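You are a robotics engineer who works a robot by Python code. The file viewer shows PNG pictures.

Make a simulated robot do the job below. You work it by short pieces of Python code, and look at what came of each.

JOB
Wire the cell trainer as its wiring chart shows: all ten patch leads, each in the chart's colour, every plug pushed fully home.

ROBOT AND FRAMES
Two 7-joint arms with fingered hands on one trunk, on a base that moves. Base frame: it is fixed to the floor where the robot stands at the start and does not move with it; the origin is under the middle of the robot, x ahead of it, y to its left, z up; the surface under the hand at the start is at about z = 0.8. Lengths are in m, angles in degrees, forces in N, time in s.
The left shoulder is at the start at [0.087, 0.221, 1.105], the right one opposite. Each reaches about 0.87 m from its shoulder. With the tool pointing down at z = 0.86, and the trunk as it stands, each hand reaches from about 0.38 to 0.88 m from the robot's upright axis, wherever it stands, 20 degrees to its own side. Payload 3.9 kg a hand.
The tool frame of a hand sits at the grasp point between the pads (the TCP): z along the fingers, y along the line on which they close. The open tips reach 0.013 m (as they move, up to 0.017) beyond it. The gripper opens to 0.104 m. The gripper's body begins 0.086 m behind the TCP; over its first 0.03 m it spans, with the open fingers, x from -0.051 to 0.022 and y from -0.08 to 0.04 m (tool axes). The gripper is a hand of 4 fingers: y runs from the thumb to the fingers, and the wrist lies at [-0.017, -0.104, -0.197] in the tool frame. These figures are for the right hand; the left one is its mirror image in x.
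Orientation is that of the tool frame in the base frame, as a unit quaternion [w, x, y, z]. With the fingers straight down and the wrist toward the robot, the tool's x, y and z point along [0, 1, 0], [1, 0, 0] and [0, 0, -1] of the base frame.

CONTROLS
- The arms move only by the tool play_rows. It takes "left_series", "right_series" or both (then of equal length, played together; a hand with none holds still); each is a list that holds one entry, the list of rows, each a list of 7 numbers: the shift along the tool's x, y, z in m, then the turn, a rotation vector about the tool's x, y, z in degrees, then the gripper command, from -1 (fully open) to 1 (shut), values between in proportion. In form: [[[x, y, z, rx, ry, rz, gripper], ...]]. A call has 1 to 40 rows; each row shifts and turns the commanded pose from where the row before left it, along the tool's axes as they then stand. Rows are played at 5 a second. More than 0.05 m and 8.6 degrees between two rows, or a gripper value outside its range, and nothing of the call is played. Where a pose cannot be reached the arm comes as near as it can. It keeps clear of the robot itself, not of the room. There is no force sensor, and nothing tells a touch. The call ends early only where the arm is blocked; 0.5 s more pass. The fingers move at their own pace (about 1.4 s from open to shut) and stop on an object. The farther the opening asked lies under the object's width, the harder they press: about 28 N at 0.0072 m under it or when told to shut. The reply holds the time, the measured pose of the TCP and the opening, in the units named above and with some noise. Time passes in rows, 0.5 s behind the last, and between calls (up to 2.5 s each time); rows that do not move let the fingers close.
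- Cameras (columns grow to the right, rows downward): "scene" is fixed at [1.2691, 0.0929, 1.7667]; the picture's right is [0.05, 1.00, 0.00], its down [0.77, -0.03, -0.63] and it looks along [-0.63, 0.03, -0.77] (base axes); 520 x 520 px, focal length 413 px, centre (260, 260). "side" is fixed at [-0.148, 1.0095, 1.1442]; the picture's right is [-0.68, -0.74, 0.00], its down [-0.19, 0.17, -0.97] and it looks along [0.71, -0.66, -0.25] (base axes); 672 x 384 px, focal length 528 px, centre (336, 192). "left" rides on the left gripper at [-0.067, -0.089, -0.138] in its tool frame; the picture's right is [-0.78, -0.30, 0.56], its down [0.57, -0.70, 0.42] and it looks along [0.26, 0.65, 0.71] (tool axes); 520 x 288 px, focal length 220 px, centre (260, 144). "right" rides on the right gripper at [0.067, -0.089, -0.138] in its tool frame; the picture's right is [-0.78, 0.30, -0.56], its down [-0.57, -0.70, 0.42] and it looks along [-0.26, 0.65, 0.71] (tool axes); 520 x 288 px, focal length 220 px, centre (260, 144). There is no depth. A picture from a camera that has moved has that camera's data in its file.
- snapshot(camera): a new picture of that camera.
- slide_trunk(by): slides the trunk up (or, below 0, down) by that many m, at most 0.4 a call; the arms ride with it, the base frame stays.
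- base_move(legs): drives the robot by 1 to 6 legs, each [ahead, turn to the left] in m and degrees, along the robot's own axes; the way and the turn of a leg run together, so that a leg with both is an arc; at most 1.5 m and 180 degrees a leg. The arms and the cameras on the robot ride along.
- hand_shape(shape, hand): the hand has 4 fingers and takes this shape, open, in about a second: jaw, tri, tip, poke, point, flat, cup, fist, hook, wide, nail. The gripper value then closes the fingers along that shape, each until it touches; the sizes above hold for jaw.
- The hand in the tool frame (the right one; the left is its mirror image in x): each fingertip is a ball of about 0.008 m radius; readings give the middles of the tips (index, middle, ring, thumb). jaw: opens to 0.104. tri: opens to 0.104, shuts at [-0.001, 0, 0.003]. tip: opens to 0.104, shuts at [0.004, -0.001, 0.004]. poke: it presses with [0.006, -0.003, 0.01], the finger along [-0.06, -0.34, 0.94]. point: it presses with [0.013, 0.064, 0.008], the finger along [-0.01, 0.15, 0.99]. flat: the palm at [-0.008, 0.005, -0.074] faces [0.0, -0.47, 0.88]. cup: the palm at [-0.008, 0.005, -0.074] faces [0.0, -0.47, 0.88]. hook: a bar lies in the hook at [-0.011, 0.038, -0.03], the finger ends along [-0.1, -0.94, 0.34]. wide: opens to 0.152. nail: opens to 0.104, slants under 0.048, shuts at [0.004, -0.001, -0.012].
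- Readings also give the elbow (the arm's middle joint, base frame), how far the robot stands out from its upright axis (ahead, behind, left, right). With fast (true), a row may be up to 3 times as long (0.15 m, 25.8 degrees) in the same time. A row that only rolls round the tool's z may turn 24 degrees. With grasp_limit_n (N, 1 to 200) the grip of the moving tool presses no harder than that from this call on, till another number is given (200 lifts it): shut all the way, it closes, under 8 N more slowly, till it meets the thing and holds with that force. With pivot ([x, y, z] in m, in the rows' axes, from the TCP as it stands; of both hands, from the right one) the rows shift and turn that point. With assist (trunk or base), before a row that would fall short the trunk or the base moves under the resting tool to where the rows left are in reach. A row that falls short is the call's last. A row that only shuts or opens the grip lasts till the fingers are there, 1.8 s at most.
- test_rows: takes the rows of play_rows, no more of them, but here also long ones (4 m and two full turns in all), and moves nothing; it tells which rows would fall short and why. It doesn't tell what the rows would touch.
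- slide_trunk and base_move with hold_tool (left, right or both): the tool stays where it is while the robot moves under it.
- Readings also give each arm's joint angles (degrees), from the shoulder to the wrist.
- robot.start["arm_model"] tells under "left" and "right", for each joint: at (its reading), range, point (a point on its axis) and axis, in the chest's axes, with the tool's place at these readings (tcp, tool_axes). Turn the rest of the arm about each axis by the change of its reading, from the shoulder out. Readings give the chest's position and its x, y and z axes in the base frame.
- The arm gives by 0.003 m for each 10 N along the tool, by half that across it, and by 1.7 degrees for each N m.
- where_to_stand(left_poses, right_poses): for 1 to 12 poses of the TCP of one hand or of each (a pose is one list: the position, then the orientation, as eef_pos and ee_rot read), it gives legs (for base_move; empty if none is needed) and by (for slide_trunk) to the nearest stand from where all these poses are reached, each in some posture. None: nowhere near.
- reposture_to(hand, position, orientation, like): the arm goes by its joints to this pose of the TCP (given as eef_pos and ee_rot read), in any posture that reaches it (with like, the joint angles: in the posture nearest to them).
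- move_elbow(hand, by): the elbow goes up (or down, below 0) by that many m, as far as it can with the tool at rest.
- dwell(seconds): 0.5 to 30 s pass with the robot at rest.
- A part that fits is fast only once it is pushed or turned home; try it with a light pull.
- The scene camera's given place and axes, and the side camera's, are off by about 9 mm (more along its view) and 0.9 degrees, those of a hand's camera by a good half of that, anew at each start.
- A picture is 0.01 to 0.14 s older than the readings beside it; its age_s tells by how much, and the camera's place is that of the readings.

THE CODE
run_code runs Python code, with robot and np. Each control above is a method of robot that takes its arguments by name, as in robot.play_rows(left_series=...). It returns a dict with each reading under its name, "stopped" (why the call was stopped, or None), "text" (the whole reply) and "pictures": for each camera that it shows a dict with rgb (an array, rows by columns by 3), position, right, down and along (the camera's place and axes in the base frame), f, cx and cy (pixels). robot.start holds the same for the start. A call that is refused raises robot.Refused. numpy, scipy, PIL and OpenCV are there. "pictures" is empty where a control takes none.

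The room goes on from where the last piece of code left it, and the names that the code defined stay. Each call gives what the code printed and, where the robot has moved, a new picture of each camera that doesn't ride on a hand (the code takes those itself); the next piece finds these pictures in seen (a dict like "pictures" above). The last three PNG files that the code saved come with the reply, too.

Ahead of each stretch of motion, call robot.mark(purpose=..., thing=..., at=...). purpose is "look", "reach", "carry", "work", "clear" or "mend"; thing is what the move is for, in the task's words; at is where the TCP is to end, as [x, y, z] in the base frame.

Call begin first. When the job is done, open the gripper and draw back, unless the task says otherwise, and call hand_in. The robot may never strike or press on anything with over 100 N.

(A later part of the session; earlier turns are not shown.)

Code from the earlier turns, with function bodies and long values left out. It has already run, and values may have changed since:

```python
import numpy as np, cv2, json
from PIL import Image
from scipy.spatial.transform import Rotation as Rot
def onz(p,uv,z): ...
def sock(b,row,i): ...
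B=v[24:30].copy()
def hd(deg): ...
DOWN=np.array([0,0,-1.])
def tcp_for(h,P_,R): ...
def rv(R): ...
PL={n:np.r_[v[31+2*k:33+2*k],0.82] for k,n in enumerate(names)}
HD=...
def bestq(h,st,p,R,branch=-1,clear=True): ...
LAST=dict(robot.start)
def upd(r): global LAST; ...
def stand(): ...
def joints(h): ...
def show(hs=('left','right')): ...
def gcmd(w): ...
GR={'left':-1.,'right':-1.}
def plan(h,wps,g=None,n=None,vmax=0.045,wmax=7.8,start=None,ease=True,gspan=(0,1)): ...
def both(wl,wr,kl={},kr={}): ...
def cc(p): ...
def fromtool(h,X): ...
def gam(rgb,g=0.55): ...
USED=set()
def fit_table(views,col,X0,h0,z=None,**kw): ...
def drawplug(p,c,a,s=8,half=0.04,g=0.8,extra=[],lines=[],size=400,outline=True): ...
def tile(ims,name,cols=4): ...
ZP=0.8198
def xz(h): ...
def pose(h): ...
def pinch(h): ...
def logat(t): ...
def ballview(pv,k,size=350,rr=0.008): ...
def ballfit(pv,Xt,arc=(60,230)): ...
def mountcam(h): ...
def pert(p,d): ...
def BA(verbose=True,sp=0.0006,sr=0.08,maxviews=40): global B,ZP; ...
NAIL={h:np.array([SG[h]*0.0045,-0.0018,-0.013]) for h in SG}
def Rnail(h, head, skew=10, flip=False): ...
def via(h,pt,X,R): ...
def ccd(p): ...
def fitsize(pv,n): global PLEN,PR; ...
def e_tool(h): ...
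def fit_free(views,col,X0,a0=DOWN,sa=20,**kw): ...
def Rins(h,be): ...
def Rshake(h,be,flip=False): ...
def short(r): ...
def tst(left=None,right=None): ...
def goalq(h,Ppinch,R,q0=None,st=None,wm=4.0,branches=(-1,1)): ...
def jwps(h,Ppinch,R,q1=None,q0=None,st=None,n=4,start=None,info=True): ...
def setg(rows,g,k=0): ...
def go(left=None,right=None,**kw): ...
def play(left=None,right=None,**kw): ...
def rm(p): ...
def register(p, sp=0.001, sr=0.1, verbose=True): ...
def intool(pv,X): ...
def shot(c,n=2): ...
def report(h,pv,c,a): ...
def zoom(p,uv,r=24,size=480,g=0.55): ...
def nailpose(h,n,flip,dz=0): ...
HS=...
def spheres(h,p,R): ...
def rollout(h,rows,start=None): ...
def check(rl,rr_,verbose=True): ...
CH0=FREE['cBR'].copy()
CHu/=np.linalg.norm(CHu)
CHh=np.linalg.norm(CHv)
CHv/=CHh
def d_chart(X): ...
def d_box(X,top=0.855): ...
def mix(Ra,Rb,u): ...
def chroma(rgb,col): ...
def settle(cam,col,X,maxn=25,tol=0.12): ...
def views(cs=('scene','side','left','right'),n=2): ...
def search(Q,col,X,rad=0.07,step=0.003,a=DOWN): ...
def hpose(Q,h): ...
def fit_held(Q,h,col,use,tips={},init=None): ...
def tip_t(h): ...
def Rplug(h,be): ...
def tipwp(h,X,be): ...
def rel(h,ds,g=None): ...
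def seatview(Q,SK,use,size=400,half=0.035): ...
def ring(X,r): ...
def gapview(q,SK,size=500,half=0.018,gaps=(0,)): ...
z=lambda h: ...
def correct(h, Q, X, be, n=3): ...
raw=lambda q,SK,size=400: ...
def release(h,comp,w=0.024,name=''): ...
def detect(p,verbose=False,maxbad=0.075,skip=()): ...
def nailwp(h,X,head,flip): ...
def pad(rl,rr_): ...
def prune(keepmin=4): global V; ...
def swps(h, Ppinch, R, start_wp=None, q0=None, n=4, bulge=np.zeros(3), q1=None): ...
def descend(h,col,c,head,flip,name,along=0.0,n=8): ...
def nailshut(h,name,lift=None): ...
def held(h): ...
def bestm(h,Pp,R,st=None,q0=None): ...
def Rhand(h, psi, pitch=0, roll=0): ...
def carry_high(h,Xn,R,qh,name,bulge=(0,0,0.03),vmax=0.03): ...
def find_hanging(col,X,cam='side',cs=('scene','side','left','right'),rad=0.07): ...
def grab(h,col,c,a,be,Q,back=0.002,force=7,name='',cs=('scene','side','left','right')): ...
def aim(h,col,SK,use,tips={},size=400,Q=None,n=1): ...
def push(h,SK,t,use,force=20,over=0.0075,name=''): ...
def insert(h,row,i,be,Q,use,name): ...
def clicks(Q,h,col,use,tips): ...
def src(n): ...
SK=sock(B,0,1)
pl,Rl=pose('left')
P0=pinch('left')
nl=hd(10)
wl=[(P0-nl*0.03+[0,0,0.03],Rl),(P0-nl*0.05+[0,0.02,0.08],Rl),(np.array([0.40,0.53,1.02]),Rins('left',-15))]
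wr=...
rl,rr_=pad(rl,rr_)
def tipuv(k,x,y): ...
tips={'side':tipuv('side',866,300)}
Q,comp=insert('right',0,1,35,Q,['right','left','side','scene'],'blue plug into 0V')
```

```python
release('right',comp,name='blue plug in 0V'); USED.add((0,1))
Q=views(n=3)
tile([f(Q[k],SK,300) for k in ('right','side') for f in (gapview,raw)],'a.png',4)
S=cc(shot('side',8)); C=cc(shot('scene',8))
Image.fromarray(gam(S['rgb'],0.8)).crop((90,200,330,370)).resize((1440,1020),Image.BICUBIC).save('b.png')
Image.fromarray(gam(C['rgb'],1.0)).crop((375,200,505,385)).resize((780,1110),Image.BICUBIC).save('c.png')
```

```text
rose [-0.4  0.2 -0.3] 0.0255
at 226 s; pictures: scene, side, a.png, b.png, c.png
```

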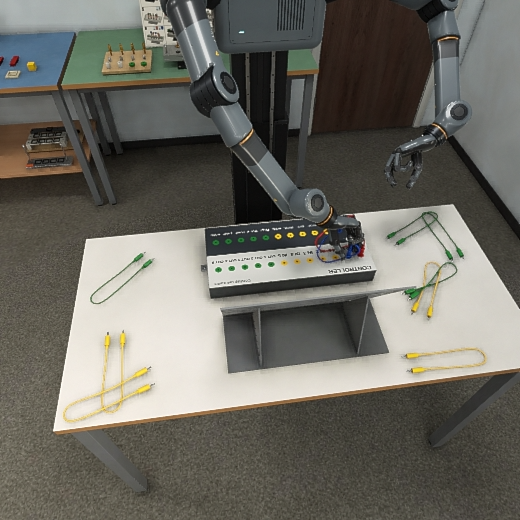

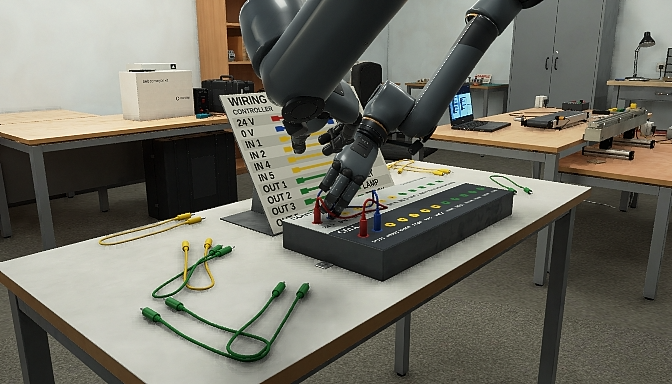

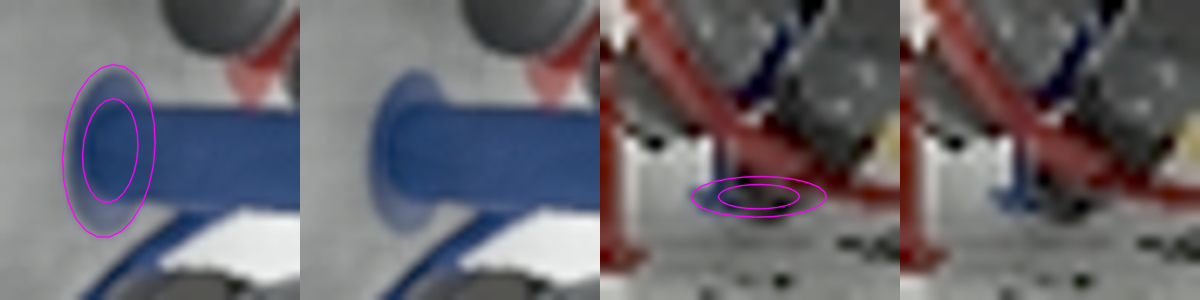

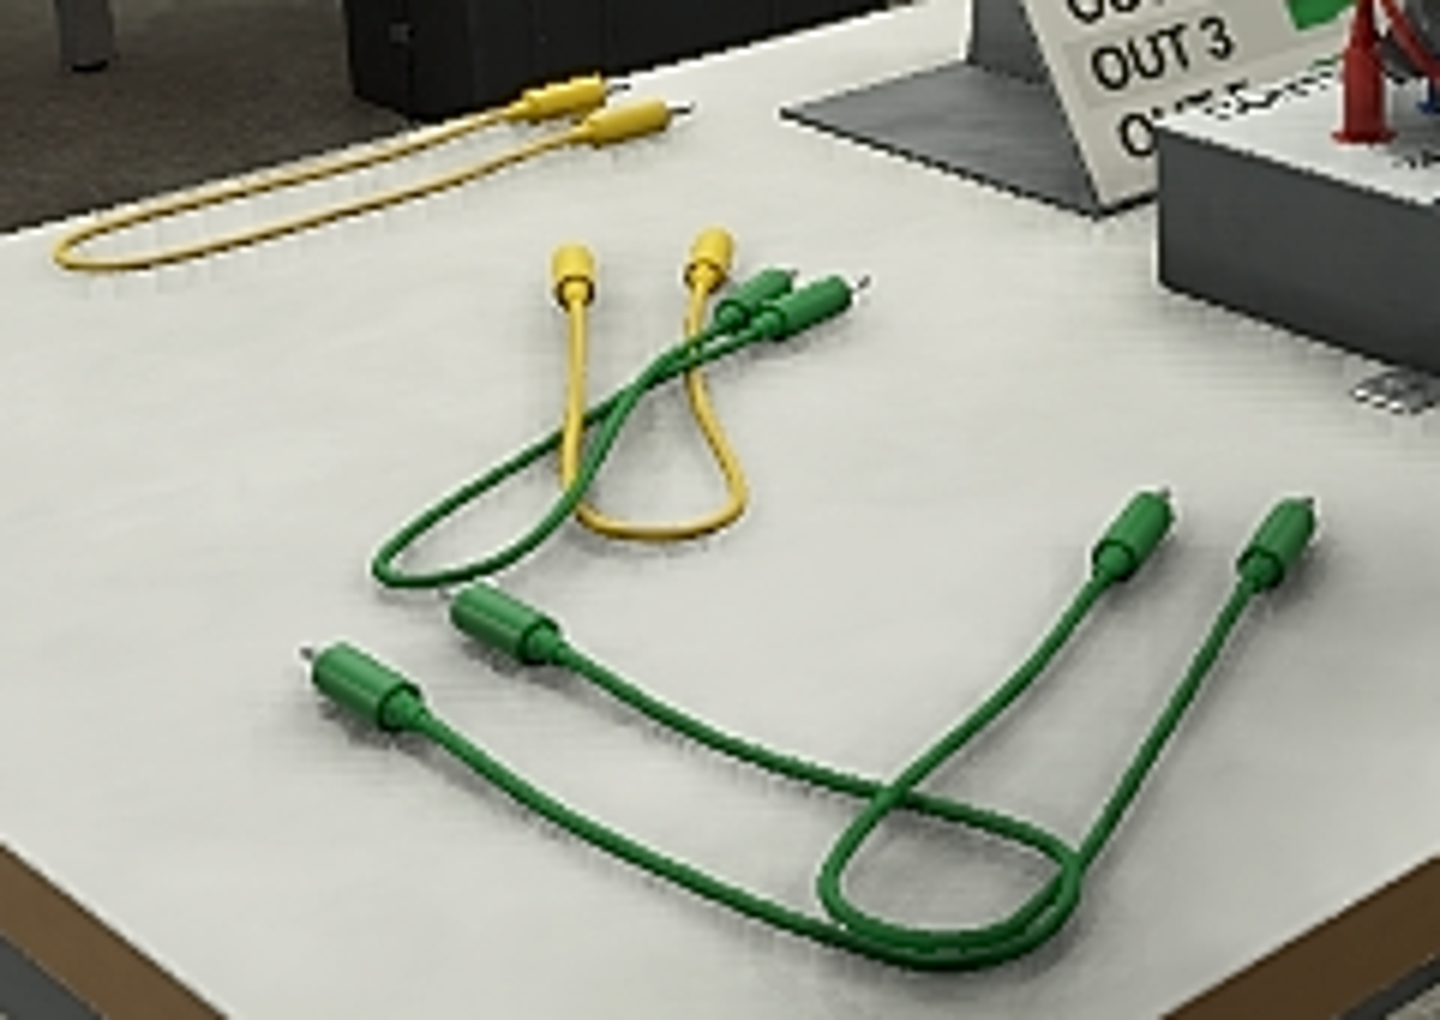

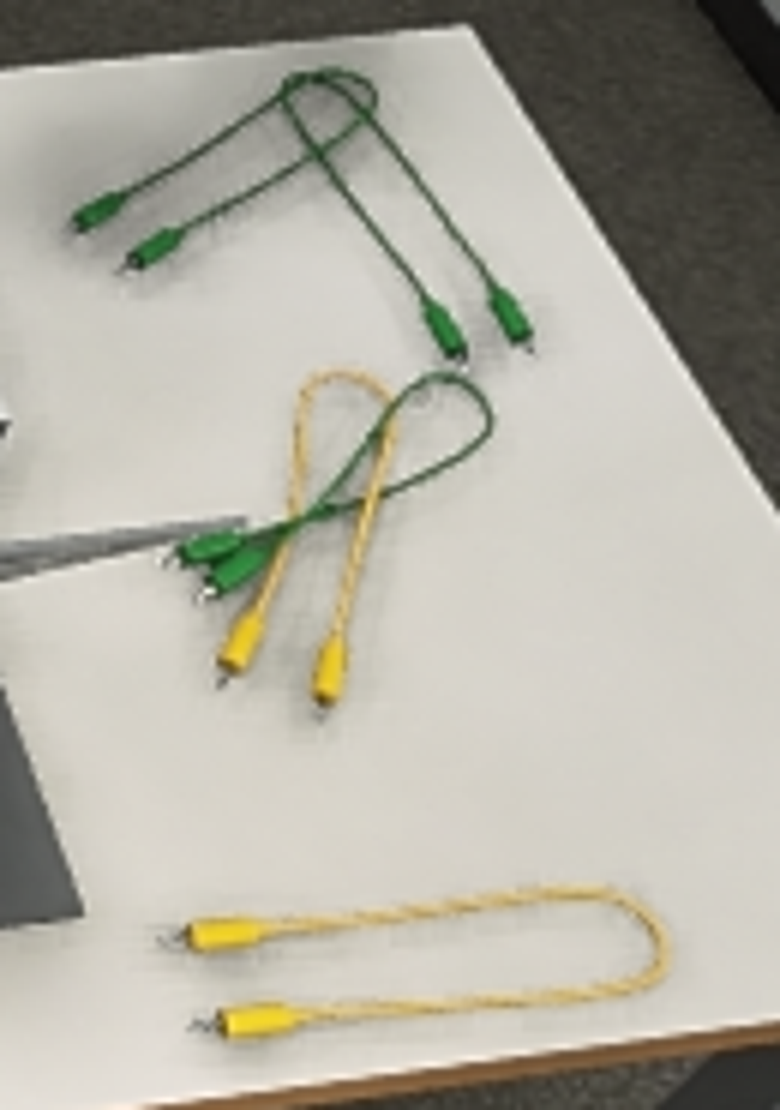

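```python
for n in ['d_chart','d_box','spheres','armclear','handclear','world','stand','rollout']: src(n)
print(HS)
for n in ['yB1','yB2']:
    c,h_=fit_table([S,C],'y',PL[n],HD[n]); print(n,c,h_); PL[n]=c; HD[n]=h_
for n,X,h0 in [('yA1',onz(C,[375+240/6,200+642/6],ZP),-25),('yA2',onz(C,[375+329/6,200+672/6],ZP),-15)]:
    c,h_=fit_table([S,C],'y',X,h0); print(n,X,c,h_); PL[n]=c; HD[n]=h_
for n,X,h0 in [('gC1',onz(C,[375+208/6,200+548/6],ZP),-70),('gC2',onz(C,[375+237/6,200+570/6],ZP),-55)]:
    c,h_=fit_table([S,C],'g',X,h0); print(n,X,c,h_); PL[n]=c; HD[n]=h_
for n in ['yC1','yC2','yD1','yD2','gD1','gD2','gA1','gA2','gB1','gB2']:
    c,h_=fit_table([C] if PL[n][1]<0 else [S,C],n[0],PL[n],HD[n]); print(n,c,h_); PL[n]=c; HD[n]=h_
```

```text
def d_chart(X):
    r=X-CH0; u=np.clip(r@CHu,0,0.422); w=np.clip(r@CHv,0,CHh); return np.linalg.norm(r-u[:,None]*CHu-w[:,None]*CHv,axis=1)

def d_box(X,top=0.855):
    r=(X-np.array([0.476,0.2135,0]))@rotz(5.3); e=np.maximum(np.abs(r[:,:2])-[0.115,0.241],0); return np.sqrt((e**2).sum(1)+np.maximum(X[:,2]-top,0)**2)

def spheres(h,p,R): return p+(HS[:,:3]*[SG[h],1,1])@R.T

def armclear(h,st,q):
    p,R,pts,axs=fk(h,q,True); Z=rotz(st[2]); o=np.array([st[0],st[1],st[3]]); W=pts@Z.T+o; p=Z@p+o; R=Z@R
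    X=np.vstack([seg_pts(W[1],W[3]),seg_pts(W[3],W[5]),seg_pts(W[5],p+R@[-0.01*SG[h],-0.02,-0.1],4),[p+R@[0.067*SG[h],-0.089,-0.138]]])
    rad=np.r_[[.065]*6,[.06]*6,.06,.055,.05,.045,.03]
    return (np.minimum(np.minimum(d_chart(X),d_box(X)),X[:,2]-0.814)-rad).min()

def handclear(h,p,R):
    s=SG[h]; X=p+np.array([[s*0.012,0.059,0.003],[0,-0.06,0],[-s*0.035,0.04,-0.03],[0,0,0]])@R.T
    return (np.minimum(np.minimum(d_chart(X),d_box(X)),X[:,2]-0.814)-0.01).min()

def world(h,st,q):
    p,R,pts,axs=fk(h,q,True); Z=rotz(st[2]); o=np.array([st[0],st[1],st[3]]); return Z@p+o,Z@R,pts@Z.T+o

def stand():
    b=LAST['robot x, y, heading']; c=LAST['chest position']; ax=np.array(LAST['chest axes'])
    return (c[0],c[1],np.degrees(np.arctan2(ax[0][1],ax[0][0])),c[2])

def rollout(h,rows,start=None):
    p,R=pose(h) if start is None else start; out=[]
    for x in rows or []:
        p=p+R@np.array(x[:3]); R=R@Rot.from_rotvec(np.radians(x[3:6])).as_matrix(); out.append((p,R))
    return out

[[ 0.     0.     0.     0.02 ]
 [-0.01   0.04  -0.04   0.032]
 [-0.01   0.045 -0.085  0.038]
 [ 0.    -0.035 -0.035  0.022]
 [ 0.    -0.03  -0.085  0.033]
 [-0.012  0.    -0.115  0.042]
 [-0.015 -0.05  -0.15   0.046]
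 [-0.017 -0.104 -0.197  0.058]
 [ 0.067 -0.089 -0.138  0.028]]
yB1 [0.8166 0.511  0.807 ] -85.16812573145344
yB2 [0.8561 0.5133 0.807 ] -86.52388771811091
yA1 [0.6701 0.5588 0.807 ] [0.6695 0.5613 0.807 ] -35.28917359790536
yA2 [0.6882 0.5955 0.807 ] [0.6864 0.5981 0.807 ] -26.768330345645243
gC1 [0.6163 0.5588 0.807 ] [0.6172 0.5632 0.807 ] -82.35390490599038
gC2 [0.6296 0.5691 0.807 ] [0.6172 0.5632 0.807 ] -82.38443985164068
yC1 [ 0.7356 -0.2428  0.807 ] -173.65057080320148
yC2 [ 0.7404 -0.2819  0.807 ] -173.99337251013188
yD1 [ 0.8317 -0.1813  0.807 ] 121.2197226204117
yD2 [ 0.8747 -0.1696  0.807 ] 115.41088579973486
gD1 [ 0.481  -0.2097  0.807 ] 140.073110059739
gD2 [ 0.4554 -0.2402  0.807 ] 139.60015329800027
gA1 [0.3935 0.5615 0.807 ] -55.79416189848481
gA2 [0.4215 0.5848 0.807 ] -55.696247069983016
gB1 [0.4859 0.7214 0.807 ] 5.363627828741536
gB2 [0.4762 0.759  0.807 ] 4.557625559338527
at 226 s; pictures: none, as the robot has not moved
```

```python
ZN=0.8072
def Rn2(h,head,flip,skew=10,lean=0,pitch=0):
    R=Rnail(h,head,skew=skew,flip=flip)
    # lean: about the closing line (tool y); >0 moves the wrist toward tool +x. pitch about tool x
    return R@Rot.from_euler('y',-lean,degrees=True).as_matrix()@Rot.from_euler('x',-pitch,degrees=True).as_matrix()
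st0=stand()
for n in ['yB1','yB2']:
  for flip in (False,True):
    R=Rnail('left',HD[n],flip=flip); print(n,flip,'y axis',R[:,1].round(2))
for skew in (10,0,-10,20):
  for lean in (0,10,18):
    R=Rn2('left',HD['yB1'],False,skew,lean); wp=via('left',NAIL['left'],PL['yB1'],R); p=tcp_for('left',*wp)
    X=spheres('left',p,R); cl=(d_chart(X)-HS[:,3])
    print(skew,lean,'psi %.0f'%np.degrees(np.arctan2(R[1,1],R[0,1])),'chart %.3f'%cl.min(),cl.argmin(),[(z,bestm('left',*wp,st=(st0[0],st0[1],st0[2],z))[1]) for z in (1.1,1.15,1.2,1.25,1.3)])
```

```text
yB1 False y axis [0.97 0.26 0.  ]
yB1 True y axis [-0.97 -0.26  0.  ]
yB2 False y axis [0.97 0.23 0.  ]
yB2 True y axis [-0.97 -0.23  0.  ]
10 0 psi 15 chart 0.003 7 [(1.1, 25), (1.15, 8), (1.2, -1), (1.25, -1), (1.3, -1)]
10 10 psi 15 chart 0.003 8 [(1.1, 25), (1.15, -1), (1.2, -1), (1.25, -1), (1.3, -1)]
10 18 psi 15 chart 0.004 8 [(1.1, 24), (1.15, -1), (1.2, -1), (1.25, -1), (1.3, -1)]
0 0 psi 5 chart -0.000 8 [(1.1, 21), (1.15, -1), (1.2, -1), (1.25, -1), (1.3, -1)]
0 10 psi 5 chart 0.000 8 [(1.1, 9), (1.15, -1), (1.2, -1), (1.25, -1), (1.3, -1)]
0 18 psi 5 chart 0.013 8 [(1.1, -1), (1.15, -1), (1.2, -1), (1.25, -1), (1.3, -1)]
-10 0 psi -5 chart -0.006 8 [(1.1, 9), (1.15, -1), (1.2, -1), (1.25, -1), (1.3, -1)]
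-10 10 psi -5 chart 0.009 8 [(1.1, -1), (1.15, -1), (1.2, -1), (1.25, -1), (1.3, -1)]
-10 18 psi -5 chart 0.026 8 [(1.1, -1), (1.15, -1), (1.2, -1), (1.25, -1), (1.3, -1)]
20 0 psi 25 chart -0.014 7 [(1.1, 25), (1.15, 8), (1.2, -1), (1.25, -1), (1.3, -1)]
20 10 psi 25 chart 0.012 8 [(1.1, 25), (1.15, 19), (1.2, -1), (1.25, -1), (1.3, -1)]
20 18 psi 25 chart 0.005 8 [(1.1, 28), (1.15, 21), (1.2, -1), (1.25, -1), (1.3, -1)]
at 226 s; pictures: none, as the robot has not moved
```

```python
print({k:v for k,v in LAST.items() if 'stand' in k or 'trunk' in k or 'robot' in k or 'chest' in k})
print(CH0,CHu,CHv,CHh)
# table edges from the scene picture
print([onz(C,uv,0.801).round(3).tolist() for uv in [(86,239),(454,204.5),(54,431),(519,371)]])
def stf(dx,z,dy=0,dh=0): 
    p=np.array(st0[:2])+hd(st0[2])[:2]*dx+hd(st0[2]+90)[:2]*dy; return (p[0],p[1],st0[2]+dh,z)
def tab(h,wp,name):
    p=tcp_for(h,*wp); X=spheres(h,p,wp[1]); cl=(d_chart(X)-HS[:,3])
    print(name,'psi %.0f'%np.degrees(np.arctan2(wp[1][1,1],wp[1][0,1])),'chart %.3f'%cl.min(),' | '.join('dx %.2f: '%dx+' '.join(str(bestm(h,*wp,st=stf(dx,z))[1]) for z in (1.15,1.2,1.25,1.3,1.35)) for dx in (0,0.06,0.11,0.16)))
for skew,lean in ((0,15),(-5,18),(10,25),(20,12)):
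    tab('left',via('left',NAIL['left'],PL['yB1']-hd(HD['yB1'])*0.005,Rn2('left',HD['yB1'],False,skew,lean)),'yB1 %d %d'%(skew,lean))
for n,fl in [('yD1',False),('yC1',True),('yC2',False),('gD1',False),('gD2',False)]:
    tab('right',nailwp('right',PL[n],HD[n],fl),n+str(fl))
for n,fl in [('yA1',False),('yA2',True),('gC1',False),('gA1',False),('gB1',False),('gB2',True)]:
    tab('left',nailwp('left',PL[n],HD[n],fl),n+str(fl))
```

```text
{'trunk travel left (down, up)': [-0.898, 0.042], 'robot x, y, heading': [0.0367, 0.1598, 5.5], 'stands out': [0.528, 0.238, 0.57, 0.293], 'chest position': [0.0348, 0.1609, 1.444], 'chest axes': [[0.9954, 0.0963, -0.0001], [-0.0963, 0.9954, -0.0001], [0.0001, 0.0001, 1.0]]}
[0.6702 0.0192 0.8043] [-0.0949  0.9955  0.0056] [0.4988 0.0427 0.8657] 0.3012278371547892
[[0.366, -0.42, 0.801], [0.254, 0.82, 0.801], [0.963, -0.363, 0.801], [0.868, 0.771, 0.801]]
yB1 0 15 psi 5 chart 0.011 dx 0.00: -1 -1 -1 -1 -1 | dx 0.06: 42 32 14 -1 -1 | dx 0.11: 62 54 45 31 -1 | dx 0.16: 53 59 61 52 38
yB1 -5 18 psi -0 chart 0.024 dx 0.00: -1 -1 -1 -1 -1 | dx 0.06: 37 25 -1 -1 -1 | dx 0.11: 58 51 40 24 -1 | dx 0.16: 56 62 59 48 32
yB1 10 25 psi 15 chart 0.019 dx 0.00: -1 -1 -1 -1 -1 | dx 0.06: 46 36 21 -1 -1 | dx 0.11: 63 57 47 33 -1 | dx 0.16: 52 58 62 52 38
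yB1 20 12 psi 25 chart 0.010 dx 0.00: 19 -1 -1 -1 -1 | dx 0.06: 49 40 28 5 -1 | dx 0.11: 55 56 49 37 20 | dx 0.16: 50 56 56 51 41
yD1False psi 21 chart 0.152 dx 0.00: -1 -1 -1 -1 -1 | dx 0.06: 27 26 24 -1 -1 | dx 0.11: 39 27 27 27 -1 | dx 0.16: 27 27 31 27 27
yC1True psi -94 chart 0.116 dx 0.00: 27 27 7 -1 -1 | dx 0.06: 27 27 27 27 10 | dx 0.11: 27 27 27 27 25 | dx 0.16: 27 27 27 27 27
yC2False psi 86 chart 0.225 dx 0.00: -1 -1 -1 -1 -1 | dx 0.06: -1 -1 -1 -1 -1 | dx 0.11: 11 -1 -1 -1 -1 | dx 0.16: 27 27 13 -1 -1
gD1False psi 40 chart 0.227 dx 0.00: 27 27 27 27 27 | dx 0.06: 22 21 25 27 27 | dx 0.11: 16 15 20 27 27 | dx 0.16: 12 12 17 24 27
gD2False psi 40 chart 0.266 dx 0.00: 27 27 27 27 27 | dx 0.06: 23 23 27 27 27 | dx 0.11: 17 19 23 27 27 | dx 0.16: 12 15 20 27 27
yA1False psi 65 chart -0.012 dx 0.00: 26 33 41 30 22 | dx 0.06: 26 27 34 42 39 | dx 0.11: 25 26 31 38 45 | dx 0.16: 24 25 30 36 44
yA2True psi -107 chart 0.069 dx 0.00: -1 -1 -1 -1 -1 | dx 0.06: -1 -1 -1 -1 -1 | dx 0.11: 25 17 -1 -1 -1 | dx 0.16: 25 25 25 16 -1
gC1False psi 18 chart 0.105 dx 0.00: 46 52 60 58 48 | dx 0.06: 33 39 47 56 57 | dx 0.11: 24 30 37 47 57 | dx 0.16: 26 22 30 39 50
gA1False psi 44 chart 0.240 dx 0.00: 15 16 24 33 44 | dx 0.06: 6 9 18 27 34 | dx 0.11: -1 5 14 24 26 | dx 0.16: -1 3 12 22 25
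gB1False psi 105 chart 0.213 dx 0.00: 25 26 26 26 25 | dx 0.06: 25 25 25 25 25 | dx 0.11: 25 28 26 26 24 | dx 0.16: 33 31 25 24 24
gB2True psi -75 chart 0.276 dx 0.00: 25 15 -1 -1 -1 | dx 0.06: 26 25 26 -1 -1 | dx 0.11: 32 33 25 29 -1 | dx 0.16: 38 38 38 26 31
at 226 s; pictures: none, as the robot has not moved
```

```python
def insm(h,row,i,be,st):
    wp=tipwp(h,sock(B,row,i),be); p=tcp_for(h,*wp)
    q,sc,n=bestq(h,st,p,wp[1]); return int(sc)
for dx in (0,0.06,0.11):
  for z in (1.30,1.37,1.445):
    st=stf(dx,z)
    print(dx,z,'R far',[insm('right',0,i,35,st) for i in (2,3,5,6,7,9,11)],'L near',[insm('left',1,i,10,st) for i in (2,3,4,5,7,8,10)],'L near -10',[insm('left',1,i,-10,st) for i in (2,5,7,8,10)],'R near',[insm('right',1,i,20,st) for i in (2,5,7,8,10)],'L far',[insm('left',0,i,-20,st) for i in (2,6,7,9,11)])
```

```text
0 1.3 R far [30, 30, 30, 30, 30, 30, 30] L near [25, 24, 23, 24, 27, 30, 30] L near -10 [15, 30, 30, 30, 30] R near [30, 26, 26, 28, 15] L far [30, 30, 30, 30, 30]
0 1.37 R far [30, 30, 30, 30, 30, 30, 30] L near [30, 30, 30, 30, 30, 30, 30] L near -10 [26, 30, 30, 30, 30] R near [30, 30, 30, 30, 25] L far [30, 30, 30, 30, 30]
0 1.445 R far [30, 30, 30, 30, 30, 30, 30] L near [30, 30, 30, 30, 30, 30, 30] L near -10 [30, 30, 30, 30, 30] R near [30, 30, 30, 30, 30] L far [30, 30, 30, 30, 27]
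0.06 1.3 R far [30, 30, 30, 26, 25, 24, 27] L near [19, 17, 17, 17, 21, 24, 30] L near -10 [22, 23, 25, 27, 30] R near [29, 19, 18, 19, 19] L far [26, 27, 30, 30, 30]
0.06 1.37 R far [30, 30, 30, 30, 30, 30, 30] L near [30, 30, 30, 30, 30, 30, 30] L near -10 [30, 30, 30, 30, 30] R near [30, 30, 30, 30, 30] L far [30, 30, 30, 30, 30]
0.06 1.445 R far [30, 30, 30, 30, 30, 30, 30] L near [30, 30, 30, 30, 30, 30, 30] L near -10 [30, 30, 30, 30, 30] R near [30, 30, 30, 30, 30] L far [30, 30, 30, 30, 30]
0.11 1.3 R far [30, 30, 25, 22, 18, 16, 19] L near [15, 13, 13, 14, 18, 21, 30] L near -10 [18, 18, 19, 22, 29] R near [25, 15, 13, 13, 15] L far [18, 25, 30, 30, 30]
0.11 1.37 R far [30, 30, 30, 30, 28, 27, 29] L near [28, 28, 27, 28, 30, 30, 30] L near -10 [30, 30, 30, 30, 30] R near [30, 28, 26, 27, 28] L far [29, 30, 30, 30, 30]
0.11 1.445 R far [30, 30, 30, 30, 30, 30, 30] L near [30, 30, 30, 30, 30, 30, 30] L near -10 [30, 30, 30, 30, 30] R near [30, 30, 30, 30, 30] L far [30, 30, 30, 30, 30]
at 226 s; pictures: none, as the robot has not moved
```

```python
def retreat(h,be,back=0.03,up=0.03):
    P0=pinch(h); R=pose(h)[1]; n_=hd(be)
    return [(P0-n_*back+[0,0,up],R),(P0-n_*(back+0.02)+[0,0,up+0.055],R)]
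RB=Rn2('left',HD['yB1'],False,-3,18); GB=PL['yB1']-hd(HD['yB1'])*0.004
ride=hd(st0[2])*0.11+[0,0,-0.145]
wl=[via('left',NAIL['left'],GB+[-0.02,0.06,0.085]-ride,RB)]
wr=retreat('right',35)+[(np.array([0.50,0.17,1.02])-ride,Rins('right',25))]
rl,rr_=both(wl,wr,dict(vmax=0.035),dict(vmax=0.03)); check(rl,rr_); print(tst(rl,rr_))
# after the ride
for h,w in (('left',wl[-1]),('right',wr[-1])):
    for d in (hd(st0[2])*0.11,ride):
        X=spheres(h,tcp_for(h,*w)+d,w[1]); print(h,(np.minimum(d_chart(X),d_box(X))-HS[:,3]).min().round(3))
print(bestm('left',*wl[-1]),bestm('right',*wr[-1]))
```

```text
rows 17 hand-hand min 0.068 env min 0.009 tcp dist 0.195..0.527 end 0.527
ok
left 0.11
left 0.083
right 0.291
right 0.146
([32, 41, -24, 63, 65, -47, 3], 48) ([97, 75, -140, 140, -63, -24, 73], 4)
at 226 s; pictures: scene, side
```

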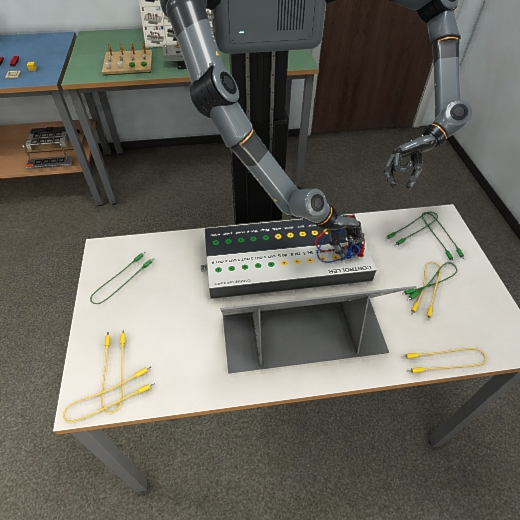

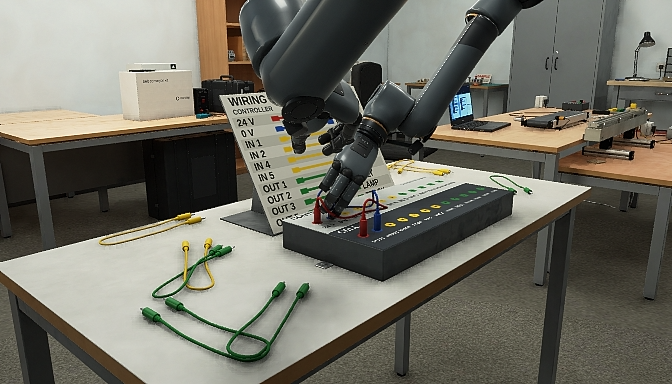

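```python
wr=retreat('right',35)+[(np.array([0.425,0.17,1.115]),Rins('right',25))]
print(bestm('right',*wr[-1]))
rl,rr_=both(wl,wr,dict(vmax=0.035),dict(vmax=0.03)); check(rl,rr_)
robot.mark(purpose='reach',thing='yellow lead at far left (right hand draws back from 0V)',at=(GB+[0,0,0.05]).tolist())
r=go(rl,rr_); show()
r=upd(robot.base_move(legs=[[0.11,0]])); print(r['text'][:600]); show()
```

```text
([83, 69, -128, 128, -67, -22, 77], 16)
rows 17 hand-hand min 0.070 env min 0.008 tcp dist 0.196..0.488 end 0.488
t 229.9 stand [0.0347 0.1608 5.5145 1.444 ]
left pinch [0.688  0.5657 1.0184] a [ 0.03  -0.913 -0.407] n [-0.01   0.407 -0.913] w 0.0253 q [ 55.  58. -93.  49. -21.  24. 136.]
right pinch [0.4263 0.1691 1.1156] a [-0.001 -0.    -1.   ] n [ 0.905  0.426 -0.001] w 0.0247 q [ 38.  75. -89. 135. -20. -15.   9.]
clock: 231.7
left_eef_pos: [0.7989, 0.5768, 1.0225]
left_ee_rot: [0.113, 0.688, 0.708, -0.109]
left_width: 0.0253
left_shape: tri
left_fingertips: [[-0.0086, 0.0201, 0.0042], [0.0105, 0.0197, 0.004], [0.0294, -0.0067, -0.054], [-0.0002, -0.0208, 0.0039]]
left_joint angles: [55.0, 57.5, -92.8, 48.7, -20.8, 23.6, 136.4]
left_elbow: [0.388, 0.6154, 1.3682]
right_eef_pos: [0.5366, 0.1787, 1.1146]
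right_ee_rot: [0.395, -0.199, 0.892, 0.089]
right_width: 0.0247
right_shape: tri
right_fingertips: [[0.0086, 0.0206, 0.0033], [-0.011, 0.021, 0.0043], [-0.0304, -0.0065, -0.0548], [-0.0006, -0.0205, 0.002
t 231.7 stand [0.1498 0.172  5.5778 1.4439]
left pinch [0.8004 0.5777 1.0174] a [ 0.029 -0.913 -0.407] n [-0.009  0.407 -0.913] w 0.0253 q [ 55.  58. -93.  49. -21.  24. 136.]
right pinch [0.539  0.1815 1.1147] a [-0.004 -0.    -1.   ] n [ 0.905  0.426 -0.004] w 0.0247 q [ 38.  75. -89. 135. -20. -15.   9.]
at 232 s; pictures: scene, side
```

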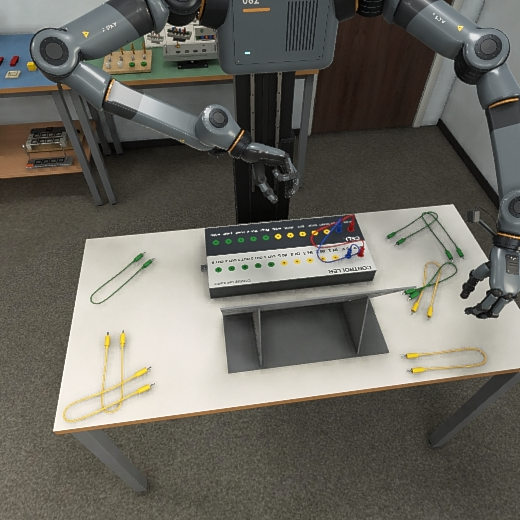

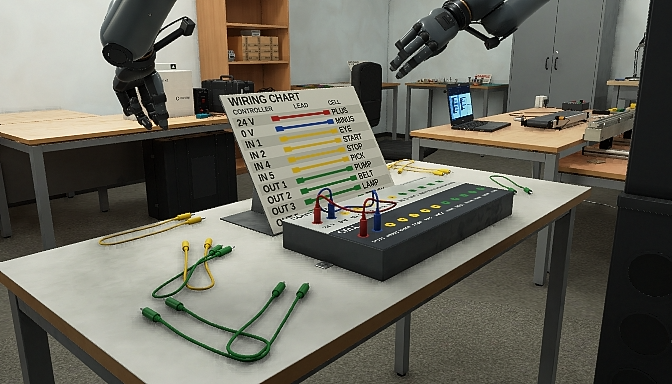

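```python
print([j['range'] for j in robot.start['arm_model']['left']['joints']] if 'joints' in robot.start['arm_model']['left'] else robot.start['arm_model']['left'])
robot.mark(purpose='reach',thing='yellow lead at far left',at=(GB+[0,0,0.05]).tolist())
upd(robot.slide_trunk(by=-0.145)); upd(robot.hand_shape(shape='nail',hand='left')); GR['left']=-1
rows=plan('left',[via('left',NAIL['left'],GB+[0,0.012,0.045],RB)],n=6); setg(rows,gcmd(0.04)); check(rows,None)
r=go(left=rows); show()
q=cc(shot('left',3)); c,h_=fit_table([q],'y',PL['yB1'],HD['yB1']); print(c,h_,PL['yB1'],HD['yB1'])
tile([drawplug(q,c,hd(h_),half=0.05,size=450,g=0.6),np.array(Image.fromarray(gam(q['rgb'],0.7)).resize((812,450)))],'a.png')
```

```text
{'at': [53.63, 70.62, -9.33, 123.53, 75.02, -107.15, 50.29], 'range': [[-66.0, 170.0], [-23.0, 147.0], [-147.0, 147.0], [2.0, 144.0], [-164.0, 164.0], [-115.0, 115.0], [-172.0, 172.0]], 'point': [[0.0698, 0.1535, 0.0001], [0.0863, 0.2205, 0.0081], [0.128, 0.2961, -0.0006], [0.2456, 0.4635, -0.0013], [0.3027, 0.4, 0.0728], [0.4124, 0.2689, 0.241], [0.4455, 0.2689, 0.1971]], 'axis': [[0.0001, -0.9553, -0.2956], [0.5928, -0.238, 0.7694], [-0.4798, -0.8717, 0.1001], [0.5421, -0.3842, -0.7473], [-0.31, 0.7352, -0.6028], [-0.6144, -0.6388, -0.4631], [-0.6019, 0.0, 0.7985]], 'slides': [False, False, False, False, False, False, False], 'tcp': [0.5168, 0.2521, 0.0445], 'tool_axes': [[0.0001, 1.0, 0.0001], [1.0, -0.0001, 0.0002], [0.0002, 0.0001, -1.0]]}
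rows 6 hand-hand min 0.320 env min 0.018 tcp dist 0.471..0.484 end 0.471
t 236.9 stand [0.1467 0.1725 5.5778 1.3004]
left pinch [0.8176 0.5286 0.8333] a [ 0.026 -0.912 -0.409] n [-0.014  0.409 -0.912] w 0.042 q [ 54.  46. -94.  39. -20.  22. 136.]
right pinch [0.5362 0.1809 0.9718] a [-0.002  0.001 -1.   ] n [ 0.905  0.426 -0.001] w 0.0247 q [ 38.  75. -89. 135. -20. -15.   9.]
[0.8159 0.5091 0.807 ] -85.92588543953626 [0.8166 0.511  0.807 ] -85.16812573145344
at 237 s; pictures: scene, side, a.png
```

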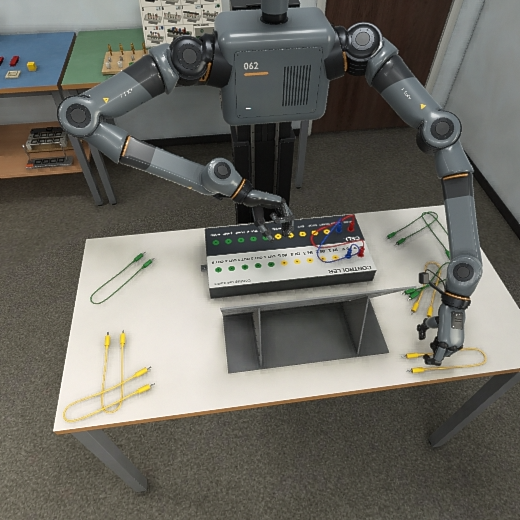

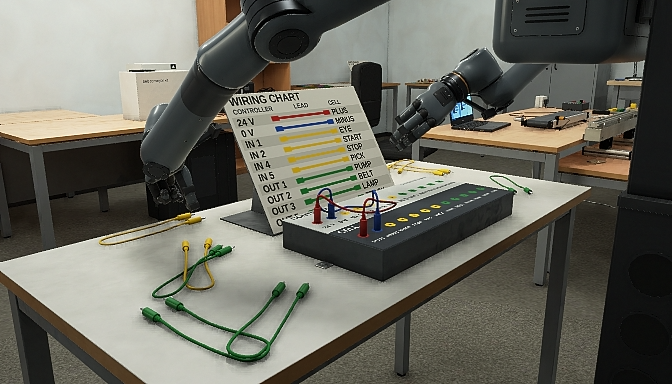

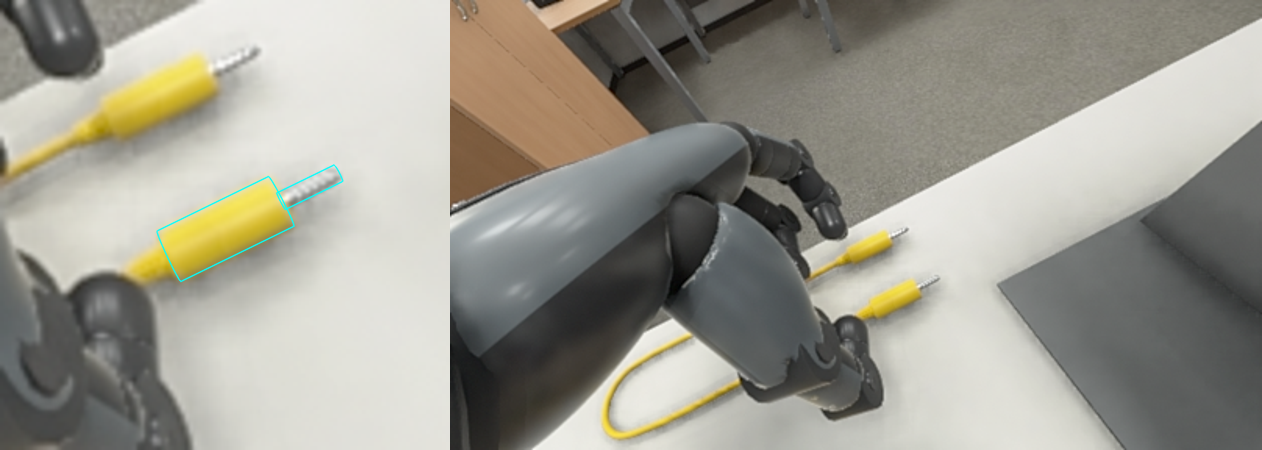

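```python
ZN=0.806
def descend2(h,col,c,head,R,name,along=0.0,n=6,w=0.0235):
    G=c+hd(head)*along; G[2]=ZN
    robot.mark(purpose='reach',thing=name,at=(G-R@NAIL[h]).tolist())
    rows=plan(h,[via(h,NAIL[h],G+[0,0,0.022],R),via(h,NAIL[h],G,R)],n=n); setg(rows,gcmd(w)); check(*((rows,None) if h=='left' else (None,rows)))
    r=go(**{h:rows}); p=shot(h); q=cc(p); ft=fromtool(h,r[h+'_fingertips'])
    c2,h2=fit_table([q],col,G-hd(head)*along,head,z=(ft[0,2]+ft[3,2])/2,wd=0.15); e=pose(h)[1].T@(c2+hd(h2)*along-fromtool(h,NAIL[h]))
    print('w',r[h+'_width'],np.array(r[h+'_fingertips'])[[0,3]].tolist(),'tip z',ft[[0,3],2],'nail z',fromtool(h,NAIL[h])[2].round(4),'err tool',(e*1000).round(1),'head',round(h2-head,1))
    return drawplug(q,c2,hd(h2),half=0.04,size=450,g=0.55,extra=ft),e
RB=Rn2('left',h_,False,-3,18)
im,e=descend2('left','y',c,h_,RB,'yellow plug',along=-0.003)
tile([im],'a.png')
```

```text
rows 6 hand-hand min 0.311 env min -0.028 tcp dist 0.466..0.475 end 0.475
w 0.024 [[-0.0093, 0.0188, -0.0114], [-0.0005, -0.0203, -0.0126]] tip z [0.8131 0.8106] nail z 0.8127 err tool [-0.9 -7.5  1. ] head -0.7
at 239 s; pictures: scene, side, a.png
```

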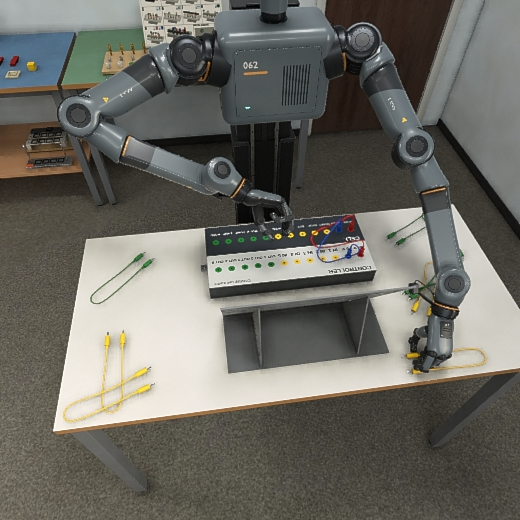

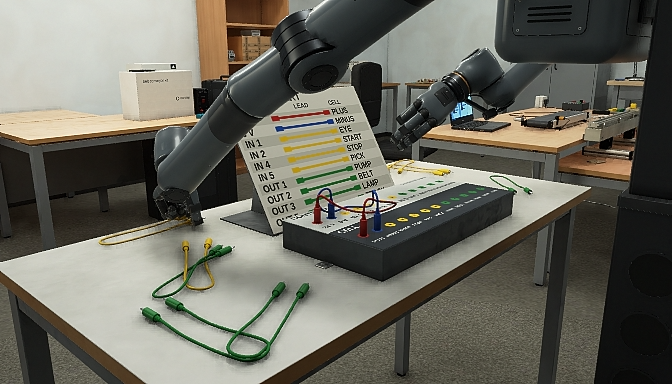

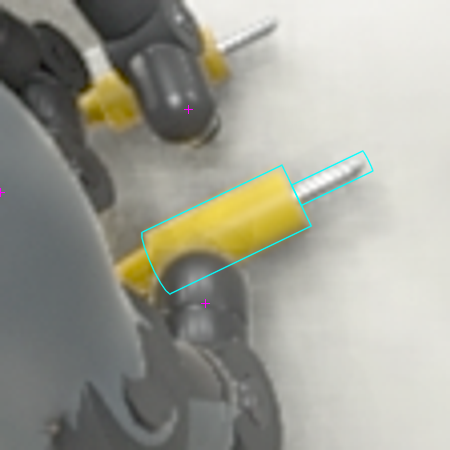

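```python
print(LAST['left_fingertips']); print(fromtool('left',LAST['left_fingertips'])); print(pose('left'), joints('left'), stand())
print(np.degrees(rv(RB.T@pose('left')[1])))
q=cc(shot('left',3)); S=cc(shot('side',6)); C=cc(shot('scene',6))
tile([np.array(Image.fromarray(gam(q['rgb'],0.5)).crop((180,90,340,288)).resize((566,700),Image.BICUBIC)),np.array(Image.fromarray(gam(S['rgb'],0.5)).crop((140,130,240,230)).resize((700,700),Image.BICUBIC)),np.array(Image.fromarray(gam(C['rgb'],0.5)).crop((390,270,480,390)).resize((525,700),Image.BICUBIC))],'a.png')
```

```text
[[-0.0093, 0.0188, -0.0114], [0.011, -0.0022, -0.0455], [0.0294, -0.0067, -0.054], [-0.0005, -0.0203, -0.0126]]
[[0.8415 0.5069 0.8131]
 [0.8192 0.5364 0.8386]
 [0.8142 0.5564 0.8408]
 [0.8022 0.5148 0.8106]]
(array([0.8229, 0.5117, 0.7989]), array([[-0.0128,  0.9995,  0.0297],
       [ 0.9495,  0.0214, -0.3129],
       [-0.3134,  0.0242, -0.9493]])) [ 50.1  33.1 -89.8  21.3 -12.9  25.8 125. ] (0.1426, 0.1696, np.float64(5.577761027602249), 1.3013)
[-1.3633 -0.2671  0.2837]
at 239 s; pictures: a.png
```

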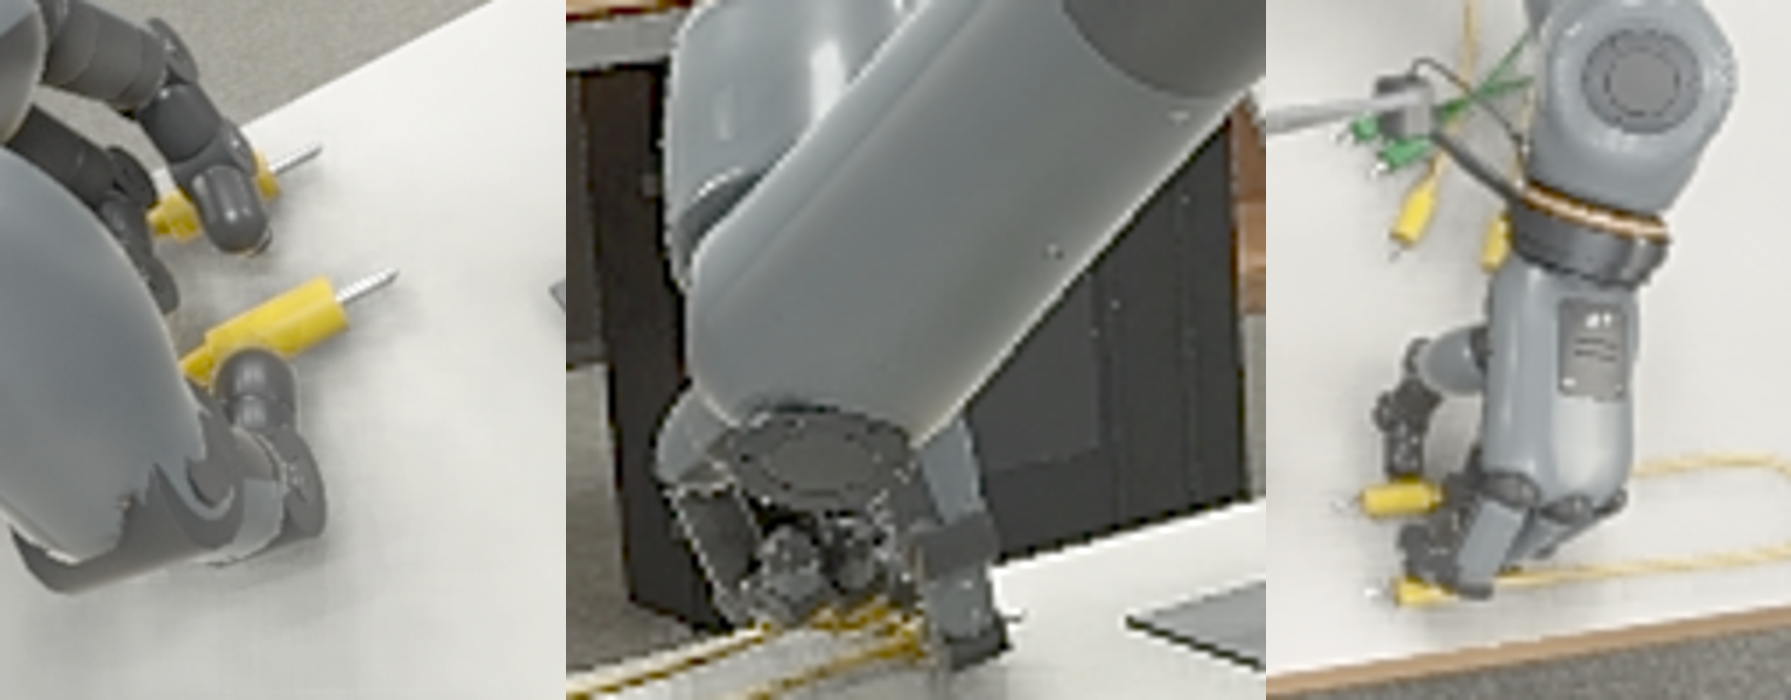

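```python
robot.mark(purpose='carry',thing='yellow plug',at=(pose('left')[0]+[0,0,0.04]).tolist())
r=play(left=rel('left',[[-0.001,0,0.0025],[-0.001,0,0.0015]])+[[0,0,0,0,0,0,1.0]]*3,grasp_limit_n=5)
held('left'); print(LAST['left_fingertips']); print(fromtool('left',LAST['left_fingertips'])[[0,3]]); print(np.degrees(rv(RB.T@pose('left')[1])))
q=cc(shot('left',2)); tile([drawplug(q,fromtool('left',NAIL['left']),DOWN,half=0.04,size=450,g=0.55,outline=False)],'a.png')
```

```text
left w 0.0075 tips apart 0.0258
[[-0.0081, 0.0092, -0.0121], [0.0111, -0.0031, -0.0522], [0.0301, -0.007, -0.0594], [-0.0001, -0.0153, -0.013]]
[[0.8271 0.5071 0.8115]
 [0.8025 0.5145 0.8099]]
[-0.0443 -0.0654 -0.1204]
at 241 s; pictures: scene, side, a.png
```

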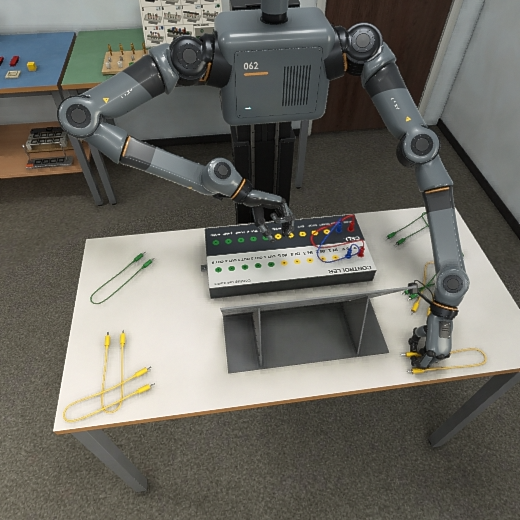

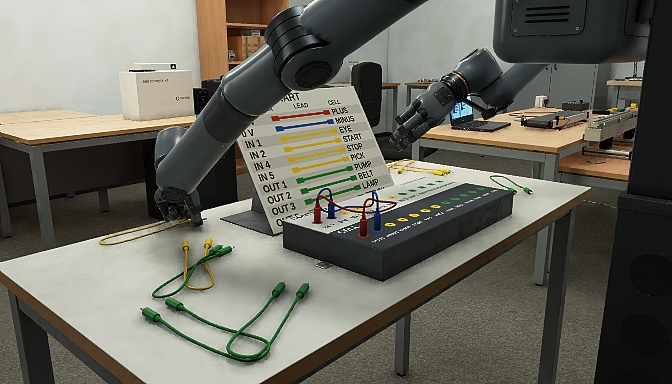

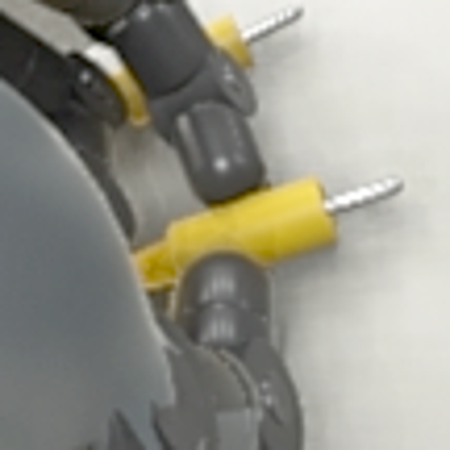

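```python
r=go(left=rel('left',[[0,0,0.004],[0,0.001,0.006],[0,0.002,0.008],[0,0.003,0.008],[0,0.004,0.012]]))
held('left')
q=cc(shot('left',2)); tile([drawplug(q,fromtool('left',NAIL['left']),DOWN,half=0.04,size=450,g=0.55,outline=False)],'a.png')
stH=(stand()[0],stand()[1],stand()[2],1.445)
XH=np.array([0.65,0.245,1.46]); XL=np.array([0.665,0.275,1.015])
qrel=goalq('left',*via('left',NAIL['left'],XL,Rins('left',-20)),q0=np.array([-24,71,-20,94,-36,49,2.]),st=stH); print('rel',qrel)
q0=joints('left'); res=[]
for psi in (-100,-80,-60,-40,-20):
  for pitch in (0,25,50):
    for roll in (-15,0,20,40):
        g=goalq('left',*via('left',NAIL['left'],XH,Rhand('left',psi,pitch,roll)),q0=(q0+qrel[1])/2,st=stH,branches=(1,))
        if g: res.append((np.linalg.norm((g[1]-q0)*[1,1,1,1,.5,.5,.5])+np.linalg.norm((g[1]-qrel[1])*[1,1,1,1,.5,.5,.5]),psi,pitch,roll,g[1].round(),g[2]))
for x in sorted(res,key=lambda x:x[0])[:12]: print(x)
```

```text
left w 0.0065 tips apart 0.0233
rel (np.float64(65.1309138406294), array([ 14.6686,  34.5639, -36.    ,  81.0823, -84.138 ,  42.845 ,  42.3748]), np.float64(57.56393011878373))
(np.float64(137.71286229249142), -100, 50, 0, array([ 56.,  49., -40.,  83., -28.,  71., 105.]), np.float64(43.61447756768837))
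(np.float64(138.52599617830768), -100, 50, -15, array([ 64.,  44., -48.,  71., -21.,  85., 108.]), np.float64(30.377548182492376))
(np.float64(141.27463226254997), -80, 50, -15, array([ 52.,  53., -40.,  89., -27.,  61., 114.]), np.float64(53.93768138138702))
(np.float64(145.15815695375568), -100, 50, 20, array([ 45.,  54., -32.,  98., -34.,  53.,  99.]), np.float64(46.21045793711005))
(np.float64(147.41666865905881), -100, 25, 0, array([ 69.,  51., -44.,  79., -45.,  80., 117.]), np.float64(34.71443946313218))
(np.float64(149.1106241114758), -100, 25, -15, array([ 77.,  47., -56.,  68., -34.,  90., 118.]), np.float64(25.051404616397633))
(np.float64(150.080119036408), -80, 50, 0, array([ 47.,  59., -36., 100., -32.,  47., 111.]), np.float64(43.69871635453103))
(np.float64(150.7428081445281), -80, 25, -15, array([ 67.,  54., -44.,  83., -45.,  73., 134.]), np.float64(37.56752149209757))
(np.float64(152.9613079997964), -100, 25, 20, array([ 62.,  60., -40.,  95., -50.,  62., 111.]), np.float64(49.185798146962384))
(np.float64(157.79552804297106), -80, 25, 0, array([ 63.,  60., -40.,  93., -54.,  63., 134.]), np.float64(37.90167976681994))
(np.float64(158.7717425400432), -60, 50, -15, array([ 42.,  60., -32., 105., -38.,  38., 126.]), np.float64(38.80872042101407))
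(np.float64(160.3229539526965), -100, 50, 40, array([ 35.,  59., -28., 112., -38.,  31.,  90.]), np.float64(32.181652709134084))
at 242 s; pictures: scene, side, a.png
```

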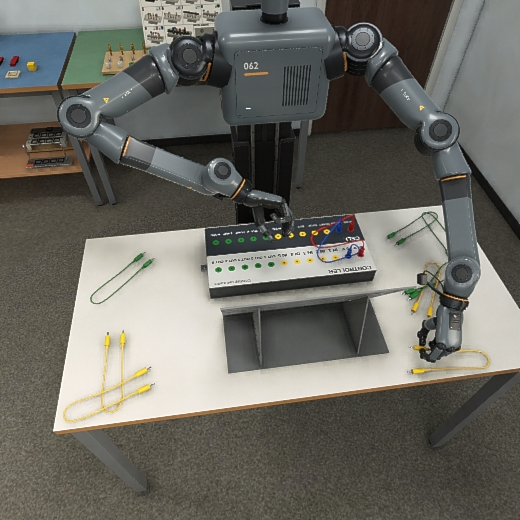

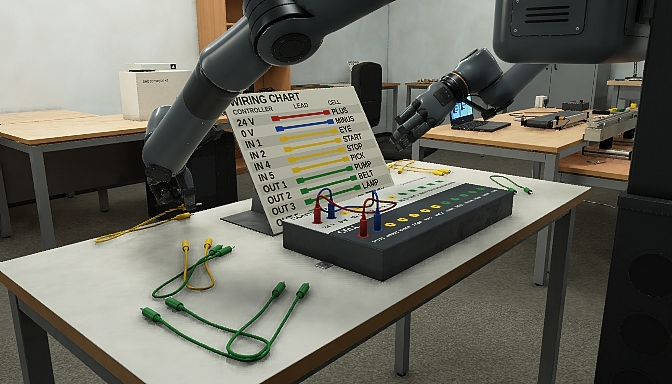

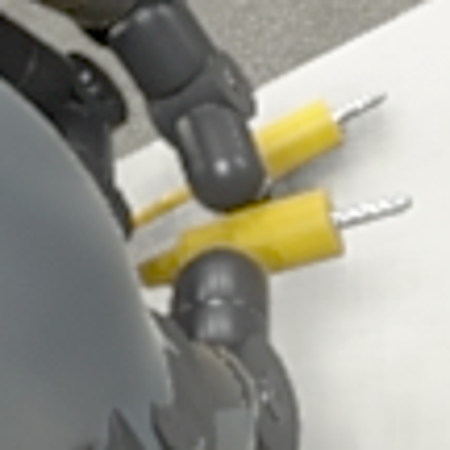

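```python
p=robot.snapshot(camera='left'); upd(p); held('left'); print(LAST['clock'],LAST['left_fingertips'])
q=cc(shot('left',3)); S=cc(shot('side',5)); C=cc(shot('scene',5)); X=fromtool('left',NAIL['left'])
c,a=fit_free([q],'y',X,a0=hd(-105),wd=0.1); 
print(pose('left')[1].T@(c-pose('left')[0]),a)
tile([drawplug(v,X,DOWN,half=0.035,size=450,g=0.5,outline=False,extra=fromtool('left',LAST['left_fingertips'])[[0,3]]) for v in (q,S,C)],'a.png'); held('left')
```

```text
left w 0.0065 tips apart 0.0233
242.2 [[-0.0084, 0.0079, -0.0121], [0.0111, -0.0031, -0.0522], [0.0298, -0.006, -0.0596], [-0.0002, -0.0139, -0.0137]]
[-0.0062 -0.0038 -0.0073] [-0.1966 -0.9767  0.0862]
left w 0.0065 tips apart 0.0233
at 242 s; pictures: a.png
```

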